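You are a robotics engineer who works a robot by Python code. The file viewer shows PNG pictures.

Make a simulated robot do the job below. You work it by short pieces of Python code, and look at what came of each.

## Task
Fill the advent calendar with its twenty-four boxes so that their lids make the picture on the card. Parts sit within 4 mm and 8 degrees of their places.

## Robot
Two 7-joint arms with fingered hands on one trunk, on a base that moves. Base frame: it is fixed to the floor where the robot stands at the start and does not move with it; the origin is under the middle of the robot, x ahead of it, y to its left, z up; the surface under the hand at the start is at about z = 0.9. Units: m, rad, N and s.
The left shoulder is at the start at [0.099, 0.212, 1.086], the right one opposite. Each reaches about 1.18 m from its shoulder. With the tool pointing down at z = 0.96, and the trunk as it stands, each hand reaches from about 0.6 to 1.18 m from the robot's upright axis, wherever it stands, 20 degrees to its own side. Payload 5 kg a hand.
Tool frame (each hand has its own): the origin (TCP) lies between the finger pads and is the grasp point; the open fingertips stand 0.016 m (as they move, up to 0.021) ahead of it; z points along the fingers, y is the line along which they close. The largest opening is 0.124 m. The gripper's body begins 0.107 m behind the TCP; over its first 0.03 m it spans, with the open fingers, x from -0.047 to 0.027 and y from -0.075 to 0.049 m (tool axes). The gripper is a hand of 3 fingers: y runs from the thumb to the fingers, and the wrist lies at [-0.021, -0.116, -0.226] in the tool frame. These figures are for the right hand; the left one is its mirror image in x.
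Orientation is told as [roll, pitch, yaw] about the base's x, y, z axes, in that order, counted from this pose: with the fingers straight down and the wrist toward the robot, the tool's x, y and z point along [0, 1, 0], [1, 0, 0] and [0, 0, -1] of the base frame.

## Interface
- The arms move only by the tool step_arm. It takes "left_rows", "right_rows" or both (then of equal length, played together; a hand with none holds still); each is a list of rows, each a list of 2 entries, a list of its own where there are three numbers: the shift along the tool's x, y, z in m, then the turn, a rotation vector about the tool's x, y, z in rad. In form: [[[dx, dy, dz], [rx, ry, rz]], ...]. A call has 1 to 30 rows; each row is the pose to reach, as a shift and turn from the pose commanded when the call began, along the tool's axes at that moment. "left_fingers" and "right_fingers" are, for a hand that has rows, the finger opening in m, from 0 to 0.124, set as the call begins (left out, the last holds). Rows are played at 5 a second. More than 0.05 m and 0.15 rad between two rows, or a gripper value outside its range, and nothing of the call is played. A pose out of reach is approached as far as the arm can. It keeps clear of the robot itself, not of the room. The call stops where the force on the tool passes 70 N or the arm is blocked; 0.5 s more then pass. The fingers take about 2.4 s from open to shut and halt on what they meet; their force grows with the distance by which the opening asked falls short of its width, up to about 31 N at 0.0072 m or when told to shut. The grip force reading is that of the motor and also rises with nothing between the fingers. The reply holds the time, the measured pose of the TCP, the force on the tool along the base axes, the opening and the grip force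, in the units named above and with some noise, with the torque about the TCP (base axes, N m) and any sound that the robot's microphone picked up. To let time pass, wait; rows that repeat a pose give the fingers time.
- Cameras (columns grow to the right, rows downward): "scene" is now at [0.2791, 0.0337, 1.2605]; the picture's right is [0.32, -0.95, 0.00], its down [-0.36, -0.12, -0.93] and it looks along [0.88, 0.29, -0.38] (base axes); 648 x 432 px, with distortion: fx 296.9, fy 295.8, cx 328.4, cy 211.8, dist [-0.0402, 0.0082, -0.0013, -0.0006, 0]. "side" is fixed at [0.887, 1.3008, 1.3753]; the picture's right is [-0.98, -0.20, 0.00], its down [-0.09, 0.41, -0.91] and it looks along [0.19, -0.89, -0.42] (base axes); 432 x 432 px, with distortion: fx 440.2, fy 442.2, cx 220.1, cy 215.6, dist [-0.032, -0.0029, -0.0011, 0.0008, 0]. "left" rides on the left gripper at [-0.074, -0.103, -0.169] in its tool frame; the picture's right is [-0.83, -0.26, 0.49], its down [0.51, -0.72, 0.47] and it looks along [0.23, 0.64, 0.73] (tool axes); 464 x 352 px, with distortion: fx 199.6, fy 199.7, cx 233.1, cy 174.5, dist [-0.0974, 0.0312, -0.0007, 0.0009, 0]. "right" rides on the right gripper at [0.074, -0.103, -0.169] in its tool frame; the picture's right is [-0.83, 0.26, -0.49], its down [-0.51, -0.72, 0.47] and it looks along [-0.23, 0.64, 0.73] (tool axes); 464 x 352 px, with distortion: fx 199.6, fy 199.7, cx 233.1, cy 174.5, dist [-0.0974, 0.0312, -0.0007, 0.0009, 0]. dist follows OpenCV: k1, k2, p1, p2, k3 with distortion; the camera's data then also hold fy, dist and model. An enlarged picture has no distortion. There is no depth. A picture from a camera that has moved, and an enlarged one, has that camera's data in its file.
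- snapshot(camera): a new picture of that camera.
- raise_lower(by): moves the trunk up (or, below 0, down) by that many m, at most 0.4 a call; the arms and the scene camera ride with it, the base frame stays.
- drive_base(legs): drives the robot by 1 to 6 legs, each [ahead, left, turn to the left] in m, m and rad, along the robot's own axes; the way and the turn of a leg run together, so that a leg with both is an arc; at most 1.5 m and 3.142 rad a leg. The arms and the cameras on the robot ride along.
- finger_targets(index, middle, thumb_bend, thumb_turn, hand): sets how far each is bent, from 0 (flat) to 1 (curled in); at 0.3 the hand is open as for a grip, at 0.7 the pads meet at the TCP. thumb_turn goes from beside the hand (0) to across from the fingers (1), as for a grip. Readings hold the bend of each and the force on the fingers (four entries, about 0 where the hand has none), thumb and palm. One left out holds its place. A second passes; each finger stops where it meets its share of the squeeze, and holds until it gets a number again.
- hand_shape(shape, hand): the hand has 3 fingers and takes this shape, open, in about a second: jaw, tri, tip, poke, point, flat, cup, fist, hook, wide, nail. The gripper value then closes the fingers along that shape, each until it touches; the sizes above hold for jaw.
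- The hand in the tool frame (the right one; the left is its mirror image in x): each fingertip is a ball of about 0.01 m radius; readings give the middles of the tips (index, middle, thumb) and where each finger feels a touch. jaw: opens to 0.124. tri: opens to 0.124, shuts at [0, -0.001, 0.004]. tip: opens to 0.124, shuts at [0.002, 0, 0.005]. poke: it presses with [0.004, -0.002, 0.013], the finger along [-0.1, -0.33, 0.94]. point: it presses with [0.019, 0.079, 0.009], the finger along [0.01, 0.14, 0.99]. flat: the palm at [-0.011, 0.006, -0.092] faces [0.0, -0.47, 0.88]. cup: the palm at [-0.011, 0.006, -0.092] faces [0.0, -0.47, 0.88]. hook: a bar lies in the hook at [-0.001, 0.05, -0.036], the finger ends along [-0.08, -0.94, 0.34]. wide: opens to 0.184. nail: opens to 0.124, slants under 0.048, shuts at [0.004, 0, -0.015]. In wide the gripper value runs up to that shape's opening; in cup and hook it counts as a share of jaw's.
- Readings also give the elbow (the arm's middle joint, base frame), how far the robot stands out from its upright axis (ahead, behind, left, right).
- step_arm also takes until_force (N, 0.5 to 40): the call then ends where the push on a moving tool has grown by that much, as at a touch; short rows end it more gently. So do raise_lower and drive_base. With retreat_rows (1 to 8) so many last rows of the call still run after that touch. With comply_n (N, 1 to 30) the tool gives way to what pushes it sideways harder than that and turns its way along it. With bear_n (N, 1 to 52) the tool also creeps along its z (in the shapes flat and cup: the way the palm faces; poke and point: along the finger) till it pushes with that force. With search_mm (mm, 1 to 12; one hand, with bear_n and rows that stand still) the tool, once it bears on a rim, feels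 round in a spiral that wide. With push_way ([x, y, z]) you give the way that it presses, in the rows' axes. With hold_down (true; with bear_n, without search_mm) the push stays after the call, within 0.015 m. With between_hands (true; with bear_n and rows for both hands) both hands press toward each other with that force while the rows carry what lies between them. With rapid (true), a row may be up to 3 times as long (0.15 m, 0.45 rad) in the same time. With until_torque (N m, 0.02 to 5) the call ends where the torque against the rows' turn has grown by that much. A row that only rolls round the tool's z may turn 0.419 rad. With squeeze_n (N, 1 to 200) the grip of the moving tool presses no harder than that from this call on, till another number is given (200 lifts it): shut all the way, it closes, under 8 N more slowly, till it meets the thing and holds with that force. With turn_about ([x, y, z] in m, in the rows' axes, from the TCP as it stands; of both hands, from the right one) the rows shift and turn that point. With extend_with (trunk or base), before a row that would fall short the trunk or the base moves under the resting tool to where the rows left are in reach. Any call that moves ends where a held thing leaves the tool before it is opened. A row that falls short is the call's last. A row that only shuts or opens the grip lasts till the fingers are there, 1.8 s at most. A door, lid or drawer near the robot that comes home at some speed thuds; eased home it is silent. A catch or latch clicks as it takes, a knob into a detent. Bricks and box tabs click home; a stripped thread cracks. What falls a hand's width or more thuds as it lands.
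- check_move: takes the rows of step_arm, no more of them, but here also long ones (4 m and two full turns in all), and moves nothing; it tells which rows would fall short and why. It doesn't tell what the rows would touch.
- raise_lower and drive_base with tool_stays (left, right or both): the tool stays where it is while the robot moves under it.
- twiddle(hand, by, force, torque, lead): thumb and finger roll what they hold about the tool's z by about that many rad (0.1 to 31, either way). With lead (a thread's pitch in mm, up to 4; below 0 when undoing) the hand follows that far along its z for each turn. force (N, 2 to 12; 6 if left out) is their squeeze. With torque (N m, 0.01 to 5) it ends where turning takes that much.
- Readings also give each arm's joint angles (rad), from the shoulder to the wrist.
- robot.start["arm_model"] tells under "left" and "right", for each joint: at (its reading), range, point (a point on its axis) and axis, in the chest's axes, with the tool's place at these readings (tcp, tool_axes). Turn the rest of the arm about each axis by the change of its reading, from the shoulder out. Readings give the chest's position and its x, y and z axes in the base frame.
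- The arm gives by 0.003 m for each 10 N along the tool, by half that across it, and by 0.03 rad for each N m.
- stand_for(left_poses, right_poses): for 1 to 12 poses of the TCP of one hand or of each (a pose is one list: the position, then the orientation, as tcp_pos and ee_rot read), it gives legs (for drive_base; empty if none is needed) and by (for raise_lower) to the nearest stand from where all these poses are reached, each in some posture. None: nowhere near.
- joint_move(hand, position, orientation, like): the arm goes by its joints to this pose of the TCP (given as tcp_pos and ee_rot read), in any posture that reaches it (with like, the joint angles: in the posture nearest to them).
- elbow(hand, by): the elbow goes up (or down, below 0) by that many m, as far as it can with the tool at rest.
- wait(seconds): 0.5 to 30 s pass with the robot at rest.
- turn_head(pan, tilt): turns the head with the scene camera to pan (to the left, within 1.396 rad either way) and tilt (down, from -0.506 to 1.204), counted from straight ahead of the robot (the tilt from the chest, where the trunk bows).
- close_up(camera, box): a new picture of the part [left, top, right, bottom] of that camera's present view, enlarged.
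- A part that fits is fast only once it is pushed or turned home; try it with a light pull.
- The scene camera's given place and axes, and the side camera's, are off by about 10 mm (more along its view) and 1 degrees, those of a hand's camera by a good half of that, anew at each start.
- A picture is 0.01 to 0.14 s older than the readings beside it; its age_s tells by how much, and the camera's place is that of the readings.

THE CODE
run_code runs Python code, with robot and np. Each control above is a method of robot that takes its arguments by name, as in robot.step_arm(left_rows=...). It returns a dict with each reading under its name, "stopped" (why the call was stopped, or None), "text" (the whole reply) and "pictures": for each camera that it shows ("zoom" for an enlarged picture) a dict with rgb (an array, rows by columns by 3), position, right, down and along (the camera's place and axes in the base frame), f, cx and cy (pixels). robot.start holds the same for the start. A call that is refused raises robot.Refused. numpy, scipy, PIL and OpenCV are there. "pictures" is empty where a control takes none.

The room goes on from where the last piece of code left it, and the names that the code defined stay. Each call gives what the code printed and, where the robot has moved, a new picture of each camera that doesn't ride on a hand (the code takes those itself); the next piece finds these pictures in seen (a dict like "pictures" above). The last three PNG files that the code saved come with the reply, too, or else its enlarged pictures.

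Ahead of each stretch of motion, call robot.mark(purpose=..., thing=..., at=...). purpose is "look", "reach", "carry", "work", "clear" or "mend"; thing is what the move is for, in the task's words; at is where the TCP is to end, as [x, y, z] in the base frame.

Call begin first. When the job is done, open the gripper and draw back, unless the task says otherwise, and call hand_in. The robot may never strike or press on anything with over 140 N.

Request:
begin()

```text
The code runs in /workdir/runs/start0.
clock: 0.0
left_tcp_pos: [0.7528, 0.2336, 1.14]
left_ee_rot: [0.002, -0.002, 0.0]
left_ft_force: [0.2, 1.4, -0.2]
left_torque: [-0.01, -0.01, 0.02]
left_grip_width: 0.1235
left_grasp_force: 0.1
left_shape: jaw
left_bend: [0.3, 0.3, 0.3, 0.97]
left_finger forces: [0.0, 0.1, 0.1, 0.0, 0.0, 0.0]
left_fingertips: [[-0.0087, 0.0715, 0.0032], [0.017, 0.0714, 0.005], [-0.0003, -0.0719, 0.0015]]
left_joint angles: [1.983, 0.688, -0.593, 1.861, 1.004, -2.011, 0.717]
left_elbow: [0.48, 0.5015, 1.0294]
right_tcp_pos: [0.6354, -0.2785, 1.1524]
right_ee_rot: [0.0, 0.0, 0.0]
right_ft_force: [-0.1, -0.3, -0.6]
right_torque: [-0.03, -0.01, -0.02]
right_grip_width: 0.1237
right_grasp_force: 0.0
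right_shape: jaw
right_bend: [0.3, 0.3, 0.3, 0.97]
right_finger forces: [0.1, 0.0, 0.0, 0.0, 0.0, 0.1]
right_fingertips: [[0.0088, 0.0715, 0.0035], [-0.0153, 0.0723, 0.0051], [0.0001, -0.0717, 0.002]]
right_joint angles: [2.039, 0.951, -0.609, 2.105, -1.843, 1.995, -2.265]
right_elbow: [0.3909, -0.588, 1.0674]
trunk travel left (down, up): [-0.275, 0.288]
robot x, y, heading: [0.0009, 0.0003, -0.0]
stands out: [0.849, 0.297, 0.596, 0.686]
chest position: [0.0828, 0.0002, 1.0982]
chest axes: [[0.8074, 0.0, -0.59], [0.0, 1.0, 0.0], [0.59, 0.0, 0.8074]]
head pan, tilt: [0.321, 0.389]
at 0 s; pictures: scene, side
```

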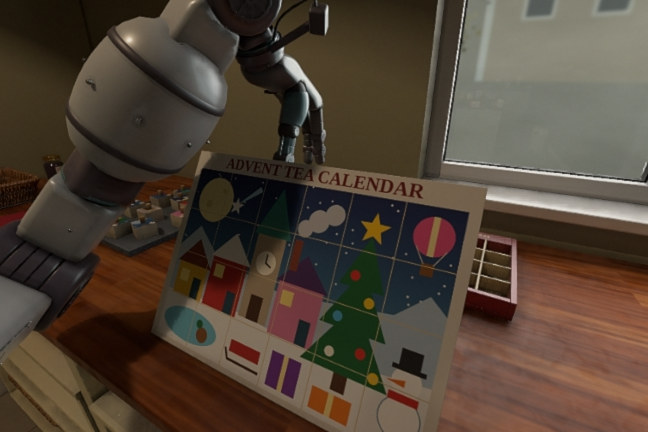

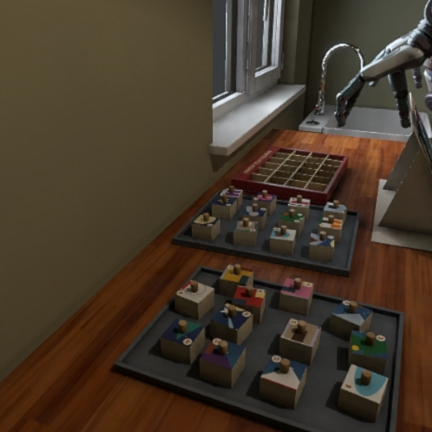

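```python
import cv2, json
from PIL import Image
print(robot.start.keys())
for k,v in robot.start.items():
    if k not in ('pictures','text'): print(k, v)
for k,p in robot.start['pictures'].items():
    print(k, {a:(b if a!='rgb' else b.shape) for a,b in p.items()})
def save(rgb,name,s=1):
    im=Image.fromarray(np.asarray(rgb).astype(np.uint8))
    if s!=1: im=im.resize((int(im.width*s),int(im.height*s)),Image.LANCZOS)
    im.save(name)
z=robot.close_up(camera='scene',box=[140,135,500,432])
print({a:(b if a!='rgb' else b.shape) for a,b in z['pictures']['zoom'].items()})
print(z['text'])
card0=z['pictures']['zoom']
save(card0['rgb'],'card0.png')
z=robot.close_up(camera='side',box=[100,245,420,432]); side_a=z['pictures']['zoom']; save(side_a['rgb'],'side_a.png')
z=robot.close_up(camera='side',box=[160,130,380,290]); side_b=z['pictures']['zoom']; save(side_b['rgb'],'side_b.png')
```

```text
dict_keys(['stopped', 'text', 'clock', 'left_tcp_pos', 'left_ee_rot', 'left_ft_force', 'left_torque', 'left_grip_width', 'left_grasp_force', 'left_shape', 'left_bend', 'left_finger forces', 'left_fingertips', 'left_joint angles', 'left_elbow', 'right_tcp_pos', 'right_ee_rot', 'right_ft_force', 'right_torque', 'right_grip_width', 'right_grasp_force', 'right_shape', 'right_bend', 'right_finger forces', 'right_fingertips', 'right_joint angles', 'right_elbow', 'trunk travel left (down, up)', 'robot x, y, heading', 'stands out', 'chest position', 'chest axes', 'head pan, tilt', 'pictures', 'arm_model'])
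stopped None
clock 0.0
left_tcp_pos [0.7528, 0.2336, 1.14]
left_ee_rot [0.002, -0.002, 0.0]
left_ft_force [0.2, 1.4, -0.2]
left_torque [-0.01, -0.01, 0.02]
left_grip_width 0.1235
left_grasp_force 0.1
left_shape jaw
left_bend [0.3, 0.3, 0.3, 0.97]
left_finger forces [0.0, 0.1, 0.1, 0.0, 0.0, 0.0]
left_fingertips [[-0.0087, 0.0715, 0.0032], [0.017, 0.0714, 0.005], [-0.0003, -0.0719, 0.0015]]
left_joint angles [1.983, 0.688, -0.593, 1.861, 1.004, -2.011, 0.717]
left_elbow [0.48, 0.5015, 1.0294]
right_tcp_pos [0.6354, -0.2785, 1.1524]
right_ee_rot [0.0, 0.0, 0.0]
right_ft_force [-0.1, -0.3, -0.6]
right_torque [-0.03, -0.01, -0.02]
right_grip_width 0.1237
right_grasp_force 0.0
right_shape jaw
right_bend [0.3, 0.3, 0.3, 0.97]
right_finger forces [0.1, 0.0, 0.0, 0.0, 0.0, 0.1]
right_fingertips [[0.0088, 0.0715, 0.0035], [-0.0153, 0.0723, 0.0051], [0.0001, -0.0717, 0.002]]
right_joint angles [2.039, 0.951, -0.609, 2.105, -1.843, 1.995, -2.265]
right_elbow [0.3909, -0.588, 1.0674]
trunk travel left (down, up) [-0.275, 0.288]
robot x, y, heading [0.0009, 0.0003, -0.0]
stands out [0.849, 0.297, 0.596, 0.686]
chest position [0.0828, 0.0002, 1.0982]
chest axes [[0.8074, 0.0, -0.59], [0.0, 1.0, 0.0], [0.59, 0.0, 0.8074]]
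head pan, tilt [0.321, 0.389]
arm_model {'left': {'at': [1.98322, 0.68749, -0.59271, 1.86035, 1.00287, -2.0101, 0.71733], 'range': [[-1.15192, 2.96706], [-0.40143, 2.56563], [-2.56563, 2.56563], [0.03491, 2.51327], [-2.86234, 2.86234], [-2.00713, 2.00713], [-3.00197, 3.00197]], 'point': [[0.02, 0.1279, 0.0], [0.02, 0.2117, 0.0], [0.1216, 0.3028, 0.0445], [0.3585, 0.4998, 0.1806], [0.3532, 0.4331, 0.3101], [0.2903, 0.2545, 0.5431], [0.3429, 0.2545, 0.5272]], 'axis': [[0.0, -1.0, 0.0], [-0.4008, 0.0, 0.9162], [-0.7081, -0.6346, -0.3097], [0.7061, -0.641, -0.3009], [0.2094, 0.595, -0.776], [-0.1904, -0.7536, -0.6292], [-0.9571, 0.0, 0.2897]], 'slides': [False, False, False, False, False, False, False], 'tcp': [0.5168, 0.2331, 0.4294], 'tool_axes': [[0.0, 1.0, 0.0], [0.8074, 0.0, 0.59], [0.59, 0.0, -0.8074]]}, 'right': {'at': [2.03837, 0.95138, -0.6086, 2.10452, -1.84324, 1.99439, -2.26631], 'range': [[-1.15192, 2.96706], [-0.40143, 2.56563], [-2.56563, 2.56563], [0.03491, 2.51327], [-2.86234, 2.86234], [-2.00713, 2.00713], [-3.00197, 3.00197]], 'point': [[0.02, -0.128, 0.0], [0.02, -0.2117, 0.0], [0.0944, -0.3286, 0.0375], [0.2696, -0.5893, 0.159], [0.2548, -0.5095, 0.2801], [0.1874, -0.2993, 0.4837], [0.2401, -0.2993, 0.4678]], 'axis': [[0.0, -1.0, 0.0], [0.4507, 0.0, -0.8927], [0.5183, -0.8142, 0.2616], [-0.854, -0.4763, 0.2094], [-0.2242, 0.7001, 0.678], [-0.2224, 0.6406, -0.735], [0.9571, 0.0, -0.2897]], 'slides': [False, False, False, False, False, False, False], 'tcp': [0.414, -0.278, 0.3699], 'tool_axes': [[0.0, 1.0, -0.0002], [0.8074, 0.0002, 0.59], [0.59, -0.0002, -0.8074]]}}
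scene {'position': array([0.2791, 0.0337, 1.2605]), 'right': array([ 0.3159, -0.9488,  0.    ]), 'down': array([-0.36  , -0.1199, -0.9252]), 'along': array([ 0.8778,  0.2923, -0.3795]), 'f': 296.9, 'cx': 328.4, 'cy': 211.8, 'fy': 295.8, 'dist': array([-0.0402,  0.0082, -0.0013, -0.0006,  0.    ]), 'model': 'radial', 'age_s': 0.108, 'rgb': (432, 648, 3)}
right {'position': array([ 0.5327, -0.2043,  1.3213]), 'right': array([ 0.2622, -0.8303,  0.4919]), 'down': array([-0.7221, -0.5069, -0.4707]), 'along': array([ 0.6402, -0.2318, -0.7325]), 'f': 199.6, 'cx': 233.1, 'cy': 174.5, 'fy': 199.7, 'dist': array([-0.0974,  0.0312, -0.0007,  0.0009,  0.    ]), 'model': 'radial', 'age_s': 0.099, 'rgb': (352, 464, 3)}
left {'position': array([0.6495, 0.1583, 1.3084]), 'right': array([-0.2633, -0.8309, -0.4902]), 'down': array([-0.7218,  0.5068, -0.4714]), 'along': array([ 0.6402,  0.2297, -0.7331]), 'f': 199.6, 'cx': 233.1, 'cy': 174.5, 'fy': 199.7, 'dist': array([-0.0974,  0.0312, -0.0007,  0.0009,  0.    ]), 'model': 'radial', 'age_s': 0.115, 'rgb': (352, 464, 3)}
side {'position': array([0.887 , 1.3008, 1.3753]), 'right': array([-0.9789, -0.2043,  0.    ]), 'down': array([-0.0866,  0.4147, -0.9058]), 'along': array([ 0.1851, -0.8867, -0.4237]), 'f': 440.2, 'cx': 220.1, 'cy': 215.6, 'fy': 442.2, 'dist': array([-0.032 , -0.0029, -0.0011,  0.0008,  0.    ]), 'model': 'radial', 'age_s': 0.107, 'rgb': (432, 432, 3)}
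{'position': array([0.2791, 0.0337, 1.2605]), 'right': array([ 0.3159, -0.9488,  0.    ]), 'down': array([-0.36  , -0.1199, -0.9252]), 'along': array([ 0.8778,  0.2923, -0.3795]), 'f': 421.5, 'cx': 336.0, 'cy': 110.9, 'age_s': 0.108, 'rgb': (436, 648, 3)}
1.42 times; it has an f, cx and cy of its own
at 0 s; pictures: card0.png, side_a.png, side_b.png
```

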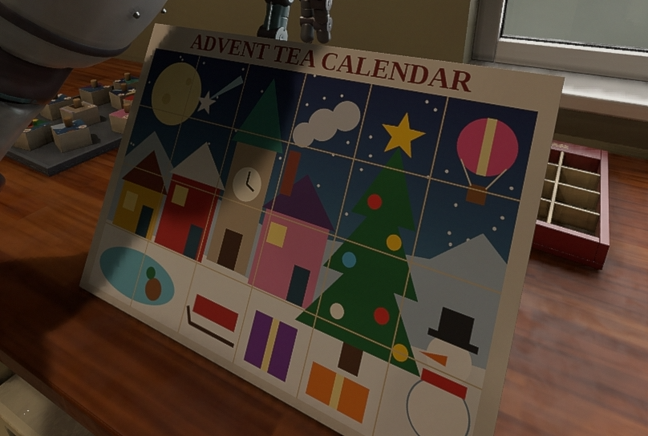

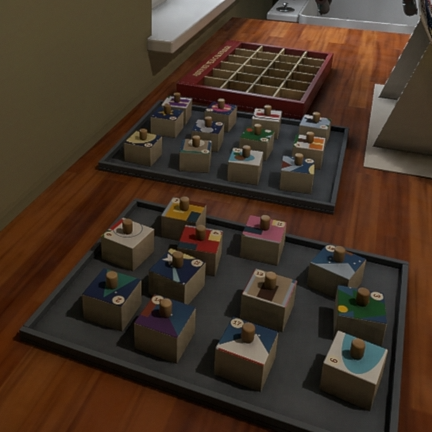

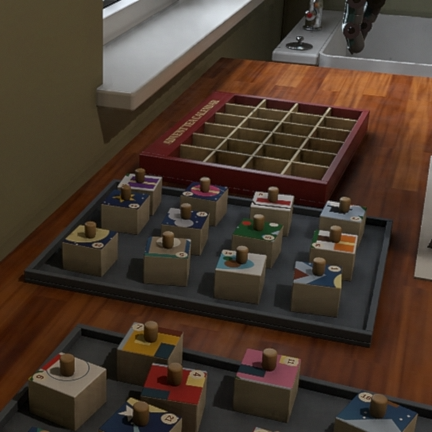

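```python
save(robot.start['pictures']['left']['rgb'],'l0.png',2)
save(robot.start['pictures']['right']['rgb'],'r0.png',2)
save(robot.start['pictures']['side']['rgb'],'s0.png',2)
```

```text
at 0 s; pictures: l0.png, r0.png, s0.png
```

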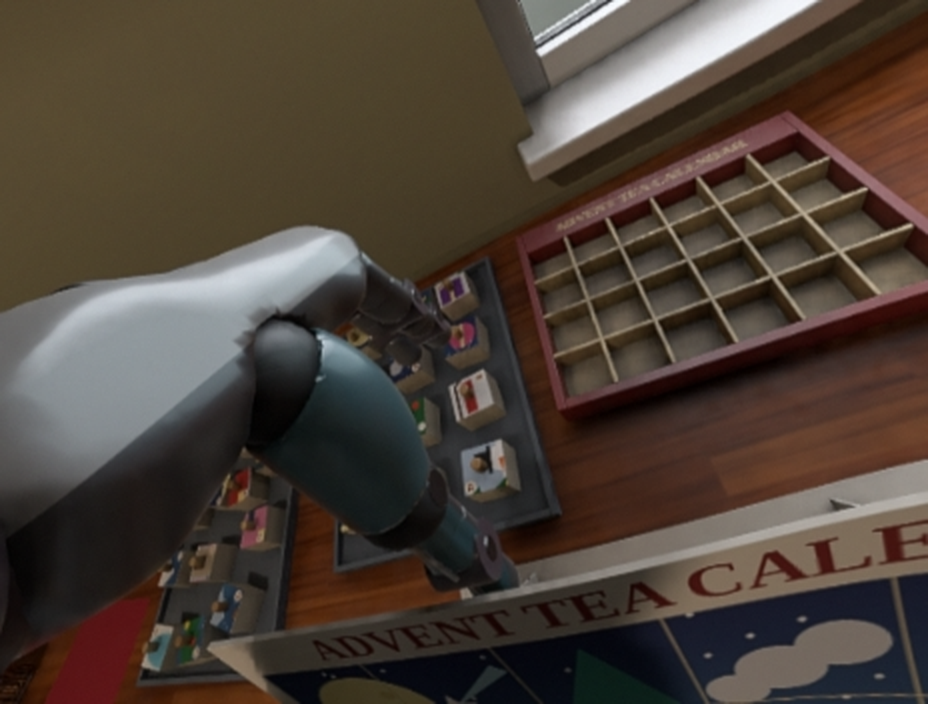

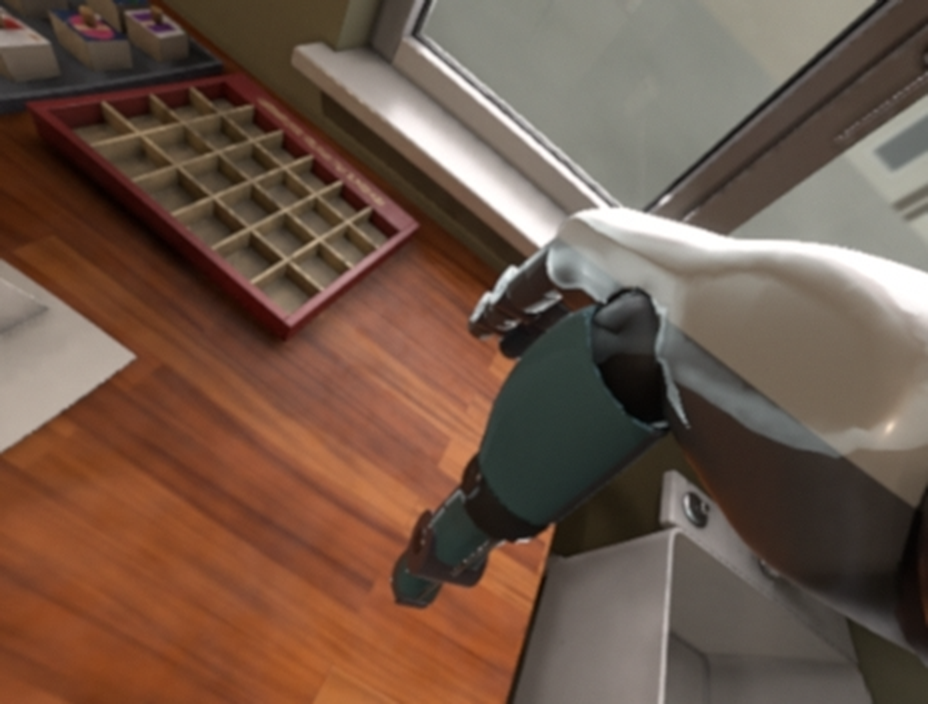

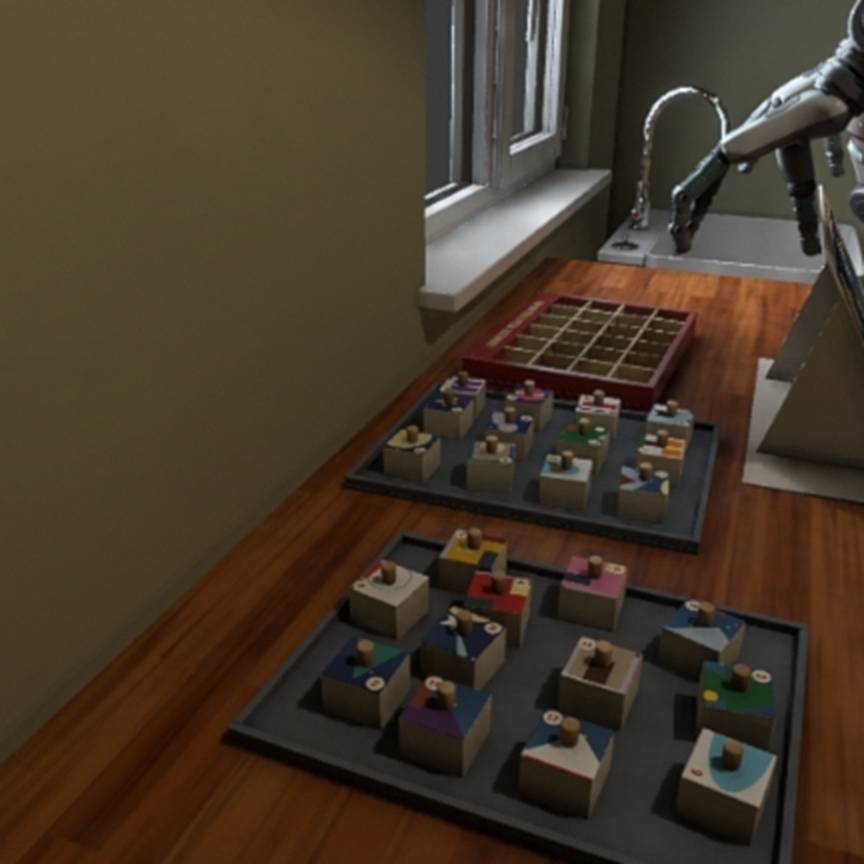

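```python
from scipy.spatial.transform import Rotation as Rot
def Kof(p): return np.array([[p['f'],0,p['cx']],[0,p.get('fy',p['f']),p['cy']],[0,0,1.]])
def Dof(p): return np.array(p.get('dist',np.zeros(5)),float)
def Rof(p):
    R=np.array([p['right'],p['down'],p['along']],float)
    U,_,Vt=np.linalg.svd(R); return U@Vt   # world->cam
def proj(p,X):
    X=np.asarray(X,float); sh=X.shape[:-1]
    c=(X.reshape(-1,3)-p['position'])@Rof(p).T
    z=np.where(c[:,2]>1e-4,c[:,2],np.nan)
    x=c[:,0]/z;y=c[:,1]/z;k1,k2,p1,p2,k3=Dof(p)
    r2=x*x+y*y; f=1+k1*r2+k2*r2*r2+k3*r2**3
    xd=x*f+2*p1*x*y+p2*(r2+2*x*x); yd=y*f+p1*(r2+2*y*y)+2*p2*x*y
    K=Kof(p)
    return np.stack([K[0,0]*xd+K[0,2],K[1,1]*yd+K[1,2]],-1).reshape(sh+(2,))
def ray(p,uv):
    uv=np.asarray(uv,float).reshape(-1,1,2)
    n=cv2.undistortPointsIter(uv,Kof(p),Dof(p),None,None,(3,50,1e-9)).reshape(-1,2)
    d=np.c_[n,np.ones(len(n))]@Rof(p)
    return d/np.linalg.norm(d,axis=1,keepdims=True)
def onz(p,uv,z):
    d=ray(p,uv); t=(z-p['position'][2])/d[:,2]
    return p['position']+d*t[:,None]
def tri(obs):
    A=np.zeros((3,3));b=np.zeros(3)
    for p,uv in obs:
        d=ray(p,uv)[0];M=np.eye(3)-np.outer(d,d);A+=M;b+=M@p['position']
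    X=np.linalg.solve(A,b)
    return X,[np.round(proj(p,X)-uv,1) for p,uv in obs]
def ortho(p,z,xr,yr,res=0.001):
    # image up = +x, left = +y
    xs=np.arange(xr[1],xr[0],-res); ys=np.arange(yr[1],yr[0],-res)
    Y,X=np.meshgrid(ys,xs)
    uv=proj(p,np.stack([X,Y,np.full_like(X,z)],-1))
    uv=np.nan_to_num(uv,nan=-10).astype(np.float32)
    return cv2.remap(np.asarray(p['rgb']).astype(np.uint8),uv[...,0],uv[...,1],cv2.INTER_CUBIC)
P0=robot.start['pictures']
L,Rr,S,C=P0['left'],P0['right'],P0['side'],P0['scene']
h=lambda u,v:np.array([u/2-.25,v/2-.25])
print('cal near-left top',tri([(L,h(560,408)),(Rr,h(28,104)),(S,h(657,397))]))
print('cal far-left top',tri([(L,h(517,237)),(Rr,h(240,74)),(S,h(465,358))]))
print('cal far-right top',tri([(L,h(787,112)),(Rr,h(418,225)),(S,h(546,294))]))
print('cal near-right top',tri([(Rr,h(286,324)),(S,h(697,313)),(C,np.array([517,301]))]))
print('card TL',tri([(L,h(209,647)),(C,np.array([201,151]))]))
print('tray1',onz(S,[h(346,482),h(697,545),h(718,424)],0.91))
print('tray2',onz(S,[h(229,733),h(403,534),h(808,624)],0.91))
print('card foot',onz(S,[h(744,482),h(759,359)],0.90), onz(C,[[152,332]],0.9))
save(ortho(S,0.94,(0.6,1.3),(-0.2,1.0),0.001),'oS.png')
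save(ortho(L,0.935,(0.6,1.3),(-0.2,1.0),0.001),'oL.png')
```

```text
cal near-left top (array([0.83472746, 0.20668989, 0.93702306]), [array([-0.8,  3.2]), array([0.3, 3. ]), array([-2.8, -2.8])])
cal far-left top (array([1.09225586, 0.14960526, 0.94434491]), [array([-0.2,  1.2]), array([ 0.8, -0. ]), array([ 0. , -0.5])])
cal far-right top (array([ 1.01478877, -0.18434633,  0.94733397]), [array([1.9, 0.3]), array([-1. , -0.1]), array([-1.1, -0.7])])
cal near-right top (array([ 0.75796845, -0.13578091,  0.94130718]), [array([1.5, 3.8]), array([0.5, 0.4]), array([-3.9, -4.9])])
card TL (array([0.69577628, 0.40081199, 1.16073103]), [array([-5.7,  3. ]), array([2.4, 2.3])])
tray1 [[1.16656032 0.47731647 0.91      ]
 [0.79066365 0.53157406 0.91      ]
 [0.7490931  0.23250258 0.91      ]]
tray2 [[1.13562609 0.8606729  0.91      ]
 [1.07804753 0.57019434 0.91      ]
 [0.70375839 0.64158763 0.91      ]]
card foot [[ 0.72885386  0.36758456  0.9       ]
 [ 0.66517163 -0.05398879  0.9       ]] [[0.53259345 0.41948616 0.9       ]]
at 0 s; pictures: oS.png, oL.png
```

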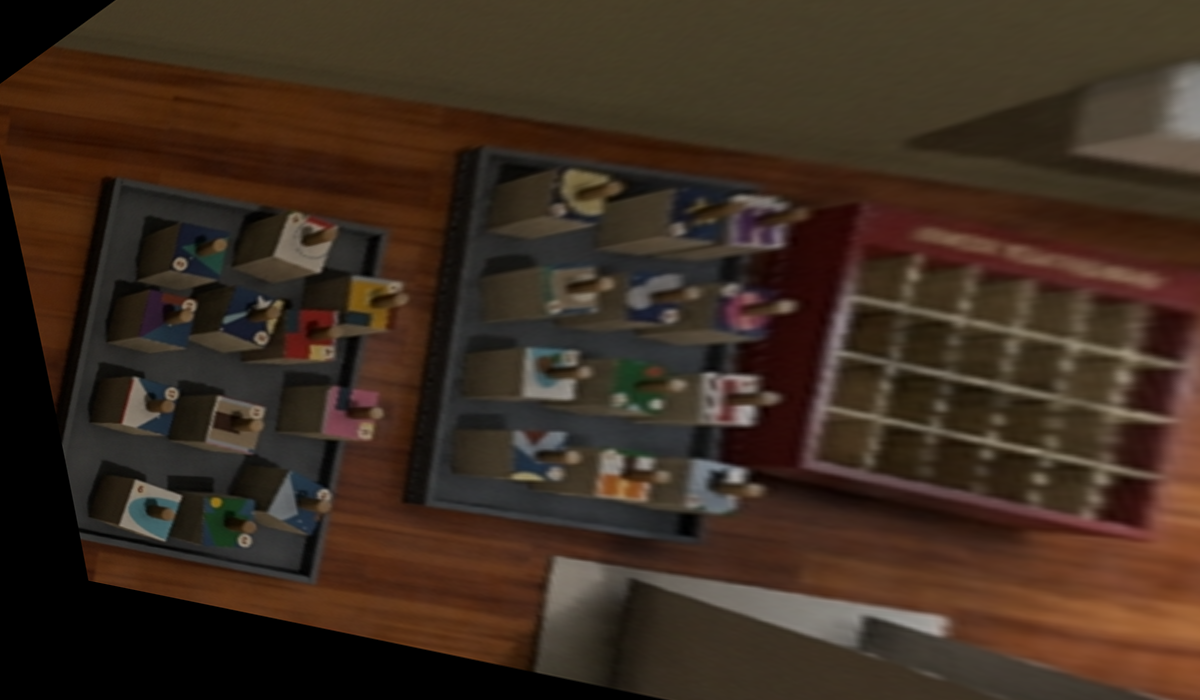

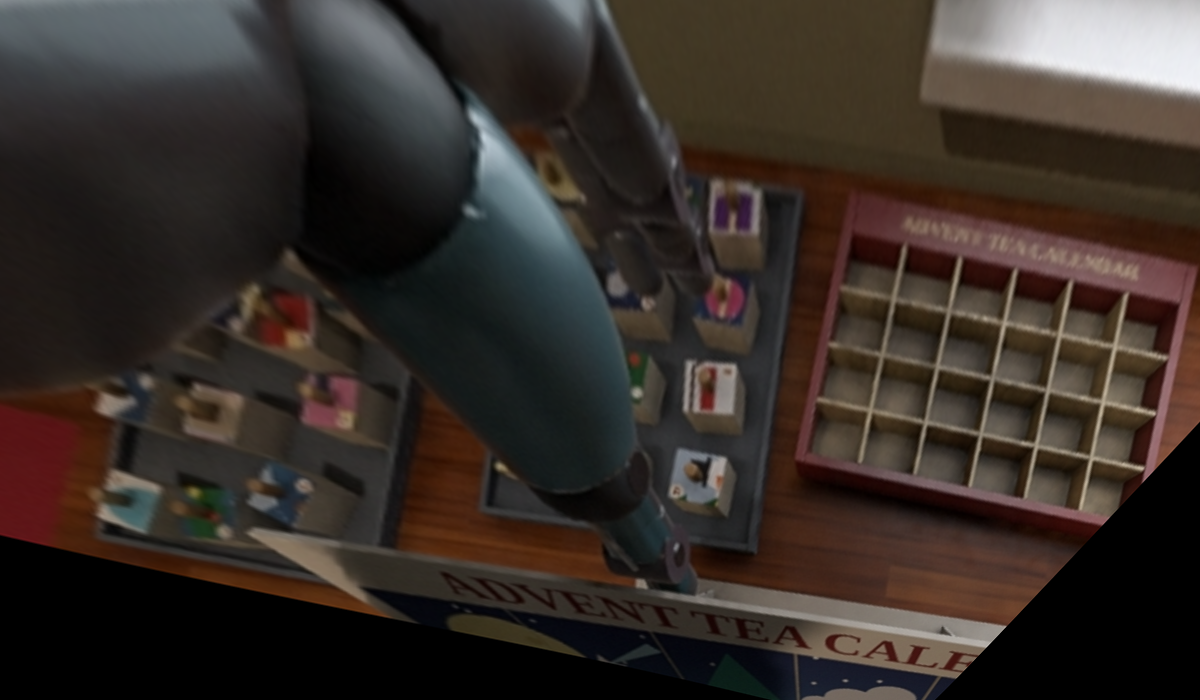

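```python
def cu(cam,box): return robot.close_up(camera=cam,box=[float(b) for b in box])['pictures']['zoom']
# mosaic of zooms into an ideal pinhole image of the scene camera
def zoom_tiles(cam,box,nx,ny,ov=6):
    out=[]
    xs=np.linspace(box[0],box[2],nx+1); ys=np.linspace(box[1],box[3],ny+1)
    for j in range(ny):
        for i in range(nx):
            W,H={'scene':(648,432),'side':(432,432)}.get(cam,(464,352))
            out.append(cu(cam,[max(0,xs[i]-ov),max(0,ys[j]-ov),min(W,xs[i+1]+ov),min(H,ys[j+1]+ov)]))
    return out
ct=zoom_tiles('scene',[145,145,495,432],3,3)
for t in ct: print(t['f'],t['cx'],t['cy'],t['rgb'].shape,t['along'])
def sample_multi(tiles,X):
    acc=np.zeros(X.shape[:-1]+(3,));w=np.zeros(X.shape[:-1])
    for p in tiles:
        uv=np.nan_to_num(proj(p,X),nan=-100).astype(np.float32)
        H,W=p['rgb'].shape[:2]
        m=np.clip(np.minimum(np.minimum(uv[...,0]-1,W-2-uv[...,0]),np.minimum(uv[...,1]-1,H-2-uv[...,1])),0,20)
        im=cv2.remap(np.asarray(p['rgb']).astype(np.uint8),uv[...,0],uv[...,1],cv2.INTER_LINEAR).astype(float)
        acc+=im*m[...,None];w+=m
    return acc/np.maximum(w,1e-9)[...,None]
def virt(p,box,s):
    # ideal pinhole enlarged view
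    q=dict(position=p['position'],right=p['right'],down=p['down'],along=p['along'],f=p['f']*s,cx=(p['cx']-box[0])*s,cy=(p['cy']-box[1])*s)
    W=int((box[2]-box[0])*s);H=int((box[3]-box[1])*s)
    u,v=np.meshgrid(np.arange(W),np.arange(H))
    d=np.stack([(u-q['cx'])/q['f'],(v-q['cy'])/q['f'],np.ones_like(u,float)],-1)@Rof(q)
    return q,q['position']+d
cardv,X=virt(C,[135,135,505,445],3.5)
cardv['rgb']=sample_multi(ct,X)
save(np.clip(cardv['rgb']*1.5,0,255),'cardv.png')
```

```text
1180.0 826.9 294.1 (436, 648, 3) [ 0.8778  0.2923 -0.3795]
1195.0 357.7 294.8 (436, 648, 3) [ 0.8778  0.2923 -0.3795]
1180.9 -112.1 294.4 (436, 648, 3) [ 0.8778  0.2923 -0.3795]
1165.4 823.2 -90.6 (436, 648, 3) [ 0.8778  0.2923 -0.3795]
1182.8 357.7 -91.7 (436, 648, 3) [ 0.8778  0.2923 -0.3795]
1165.4 -108.8 -90.3 (436, 648, 3) [ 0.8778  0.2923 -0.3795]
1186.5 837.6 -479.8 (436, 648, 3) [ 0.8778  0.2923 -0.3795]
1212.4 358.7 -489.5 (436, 648, 3) [ 0.8778  0.2923 -0.3795]
1187.4 -122.2 -480.1 (436, 648, 3) [ 0.8778  0.2923 -0.3795]
at 0 s; pictures: cardv.png
```

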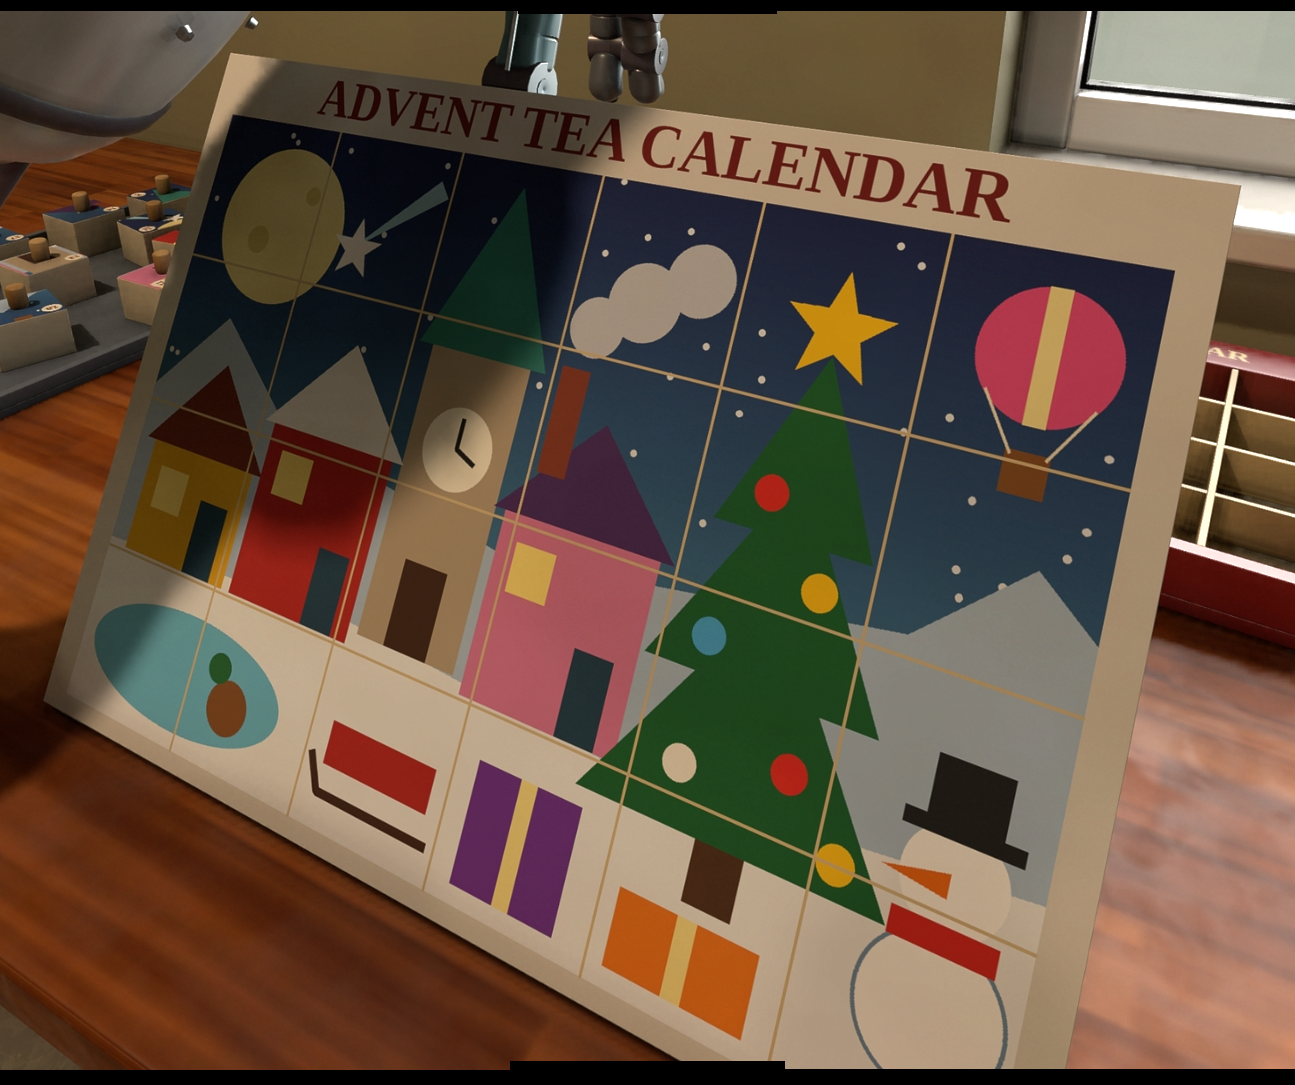

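```python
g=np.array([[0,0],[6,0],[6,1],[6,2],[6,3],[0,3],[1,4],[2,4],[3,4],[4,4],[3,0],[4,0],[5,0]],float)
px=np.array([[233,115],[1174,270],[1131,490],[1085,718],[1037,956],[108,543],[170,750],[288,815],[423,890],[581,977],[604,177],[765,204],[953,234]],float)
Hc,_=cv2.findHomography(g,px)
print(np.round(cv2.perspectiveTransform(g[None],Hc)[0]-px,1).T)
N=200
M=Hc@np.diag([1/N,1/N,1])
cardR=cv2.warpPerspective(cardv['rgb'].astype(np.float32),M,(6*N,4*N),flags=cv2.WARP_INVERSE_MAP|cv2.INTER_CUBIC)
save(np.clip(cardR*1.6,0,255),'cardR.png')
ok,rv,tv=cv2.solvePnP(np.c_[g,np.zeros(len(g))],px,Kof(cardv),None,flags=cv2.SOLVEPNP_IPPE)
Rc=cv2.Rodrigues(rv)[0]
Hi=np.linalg.inv(Hc)
cc=cv2.perspectiveTransform(np.array([[[231,53],[1241,185],[44,702]]],float),Hi)[0];print(cc)
pts=np.array([[cc[0,0],cc[0,1],0],[cc[1,0],cc[1,1],0],[cc[2,0],cc[2,1],0],[cc[1,0],cc[2,1],0]])
Wd=(pts@Rc.T+tv.ravel())@Rof(cardv)
s=(0.903-C['position'][2])/Wd[2,2]; print(s)
cardW=C['position']+Wd*s; print(cardW)
print(proj(L,cardW[0])*2, proj(S,cardW)*2)
st=zoom_tiles('side',[105,180,410,432],4,4,4)
def orthoM(tiles,z,xr,yr,res):
    xs=np.arange(xr[1],xr[0],-res); ys=np.arange(yr[1],yr[0],-res)
    Y,X=np.meshgrid(ys,xs)
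    return sample_multi(tiles,np.stack([X,Y,np.full_like(X,z)],-1))
save(np.clip(orthoM(st,0.94,(0.7,1.15),(0.55,0.95),0.0004)*1.5,0,255),'t2.png')
save(np.clip(orthoM(st,0.94,(0.75,1.2),(0.18,0.58),0.0004)*1.5,0,255),'t1.png')
```

```text
[[ 0.   0.5 -0.3  0.1  0.7  1.6 -0.4 -0.7 -0.1 -0.5 -0.5 -0.2 -0.3]
 [-0.2  1.2  0.2 -0.  -1.   0.2  0.4  0.3  0.1  0.  -0.7 -0.9  0.3]]
[[-0.1887888  -0.43375729]
 [ 6.19522809 -0.43382449]
 [-0.17864454  4.11929035]]
0.06738969785379507
[[ 0.6827107   0.3918074   1.16765948]
 [ 0.61509302 -0.03305835  1.16576669]
 [ 0.52947667  0.41668482  0.903     ]
 [ 0.46196417 -0.00750544  0.90110631]]
[190.08384459 681.1208947 ] [[834.3070483  255.29868704]
 [825.81907205 186.67755889]
 [943.97706856 518.65776394]
 [905.62726963 378.76392505]]
at 0 s; pictures: cardR.png, t2.png, t1.png
```

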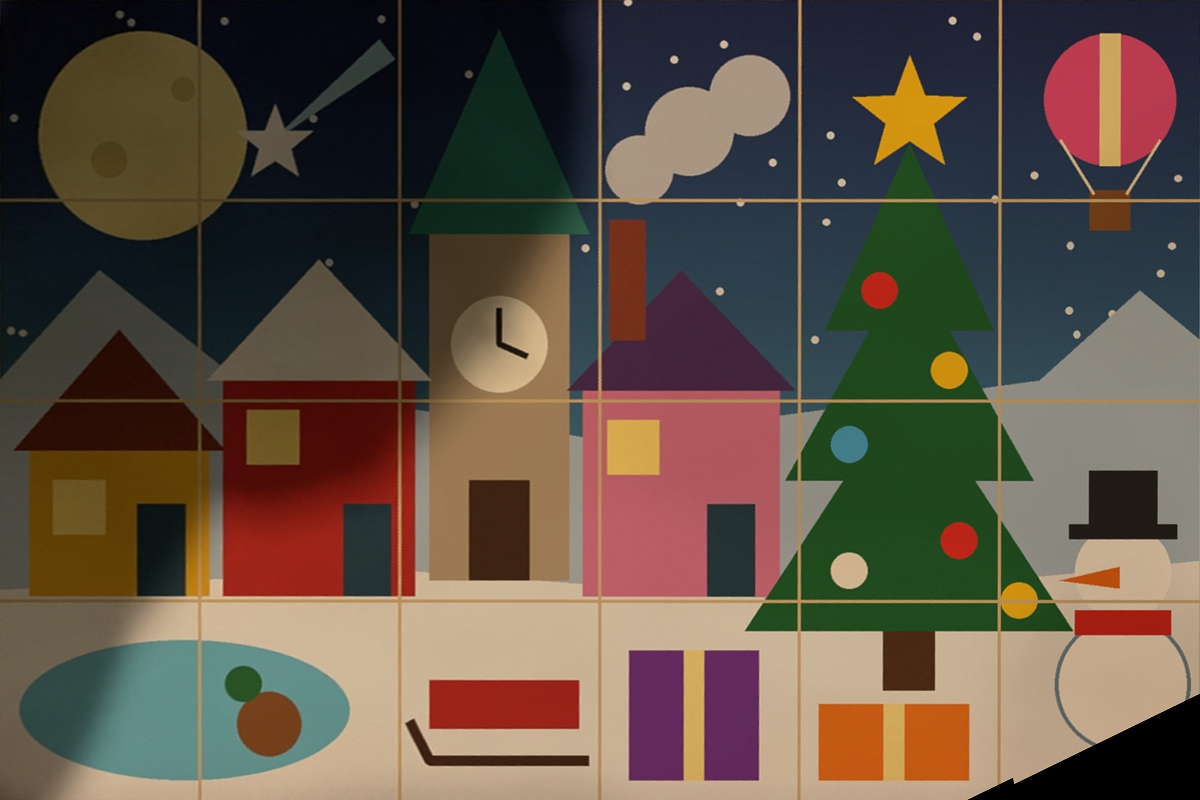

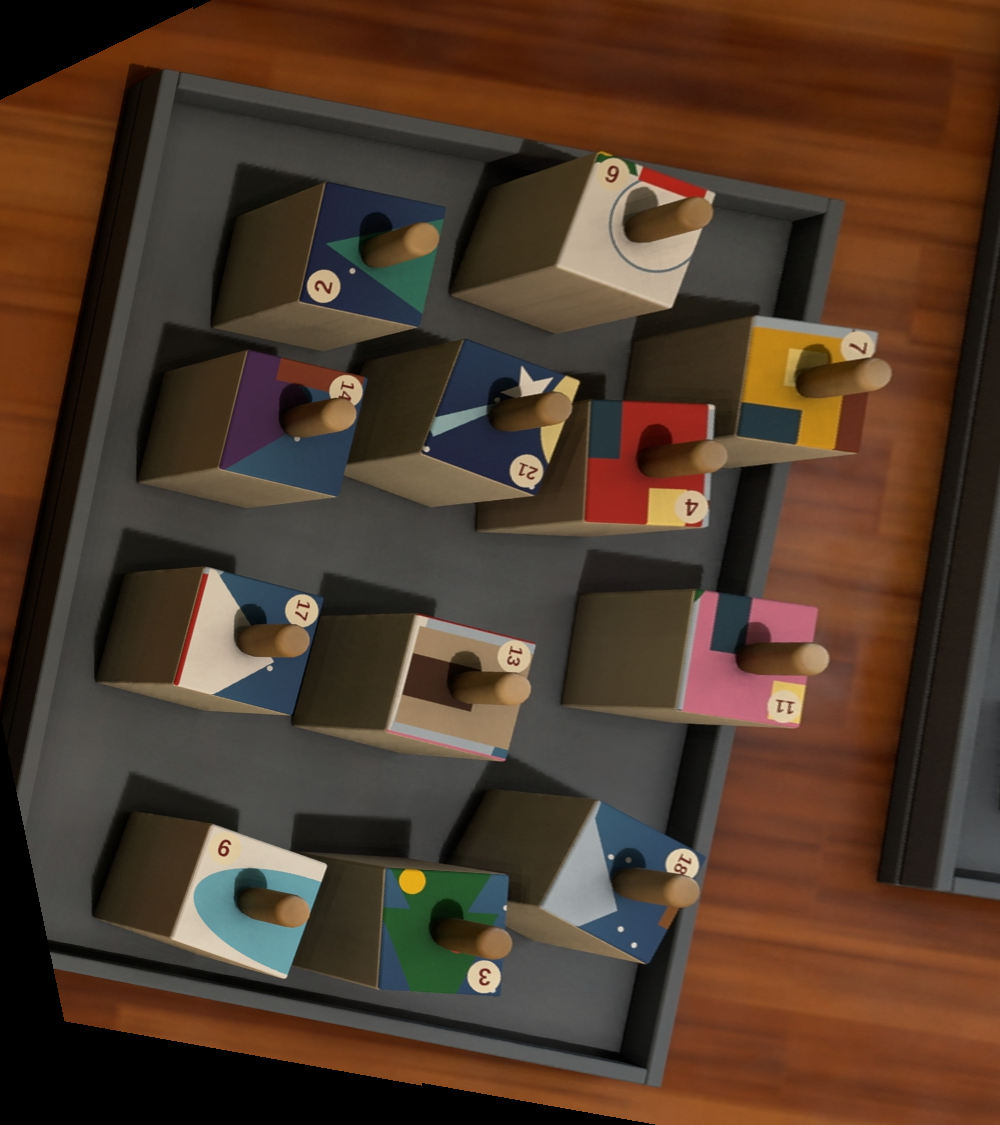

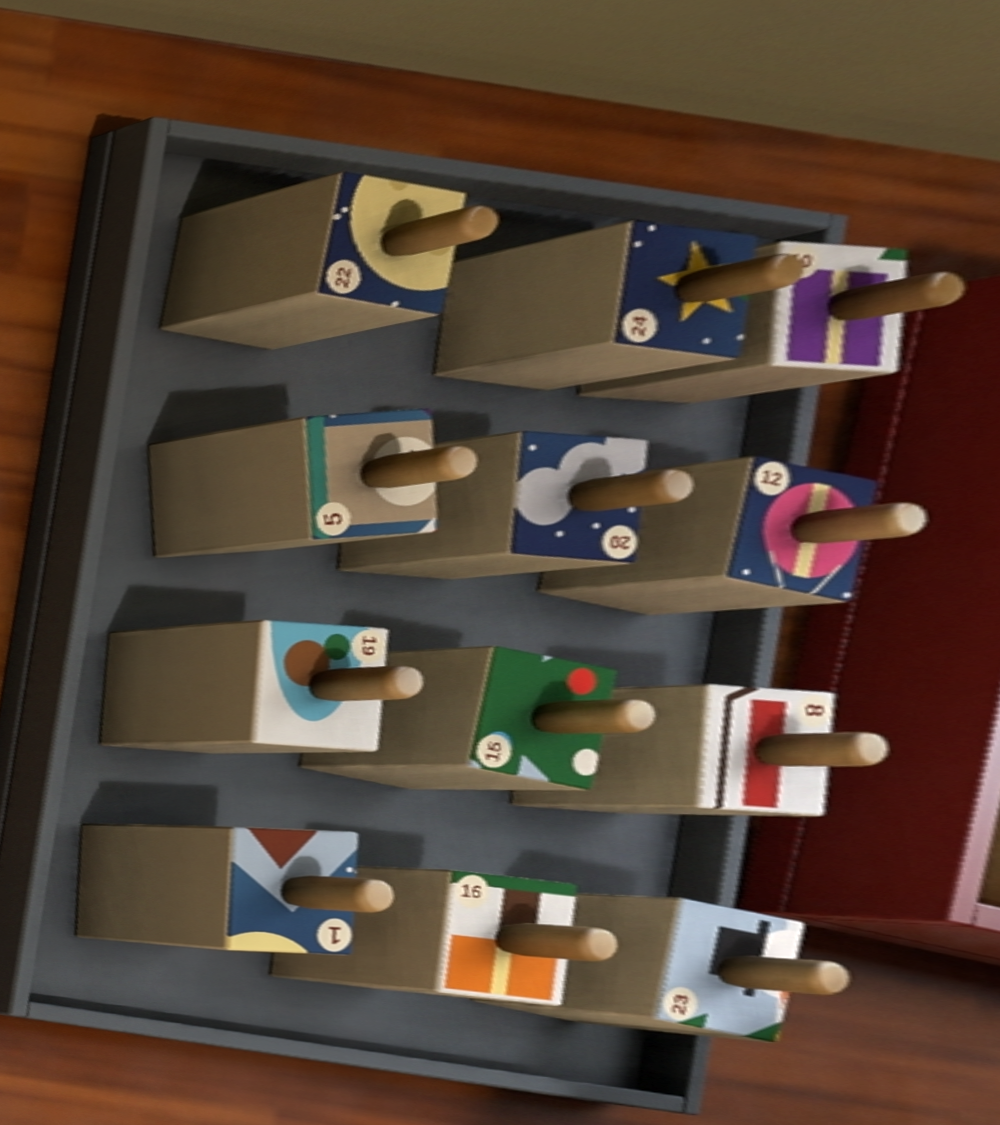

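```python
import time
th=np.radians(-9.05); U=np.array([np.cos(th),np.sin(th),0]); V=np.array([-np.sin(th),np.cos(th),0])
uv_=lambda X: np.round(np.stack([np.asarray(X)@U,np.asarray(X)@V,np.asarray(X)[...,2]],-1),3)
print('card',uv_(cardW))
print('front edge',uv_(onz(C,[[60,362],[125,425],[30,330]],0.9)))
print('wall foot',uv_(onz(S,[h(0,790),h(300,500),h(545,258)],0.9)))
for X,e in [tri([(L,h(518,146)),(Rr,h(294,48)),(S,h(455,292))]),tri([(L,h(533,180)),(Rr,h(293,66)),(S,h(455,310))])]: print('sill',uv_(X),e)
r=robot.check_move(left_rows=[[[0,0.1,0],[0,0,0]],[[0.0,0.2,0.18],[0,0,0]]]); print({k:v for k,v in r.items() if k!='text'}); print(r['text'])
z=cu('scene',[0,230,220,432]); save(np.clip(z['rgb']*2.0,0,255),'a.png',1.5)
z=cu('side',[320,0,432,260]); save(np.clip(z['rgb']*1.5,0,255),'b.png',2)
z=cu('side',[320,360,392,425]); save(np.clip(z['rgb']*1.5,0,255),'c.png',2)
```

```text
card [[0.613 0.494 1.168]
 [0.613 0.064 1.166]
 [0.457 0.495 0.903]
 [0.457 0.065 0.901]]
front edge [[0.358 0.561 0.9  ]
 [0.352 0.388 0.9  ]
 [0.364 0.68  0.9  ]]
wall foot [[ 1.11   1.125  0.9  ]
 [ 1.114  0.694  0.9  ]
 [ 1.138 -0.446  0.9  ]]
sill [1.092 0.265 1.024] [array([2.9, 6.6]), array([ 2.3, -4.1]), array([-0.6, -1.6])]
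sill [1.09  0.265 0.991] [array([0.7, 0.1]), array([ 0.2, -1.2]), array([0.1, 0.7])]
{'stopped': None, 'every row is in reach': '', 'left fingertips at the last pose, as now bent (base frame)': [[1.024, 0.224, 0.956], [1.024, 0.249, 0.955], [0.881, 0.233, 0.958]], 'pictures': {}}
every row is in reach
left fingertips at the last pose, as now bent (base frame): [[1.024, 0.224, 0.956], [1.024, 0.249, 0.955], [0.881, 0.233, 0.958]]
at 0 s; pictures: scene, side, a.png, b.png, c.png
```

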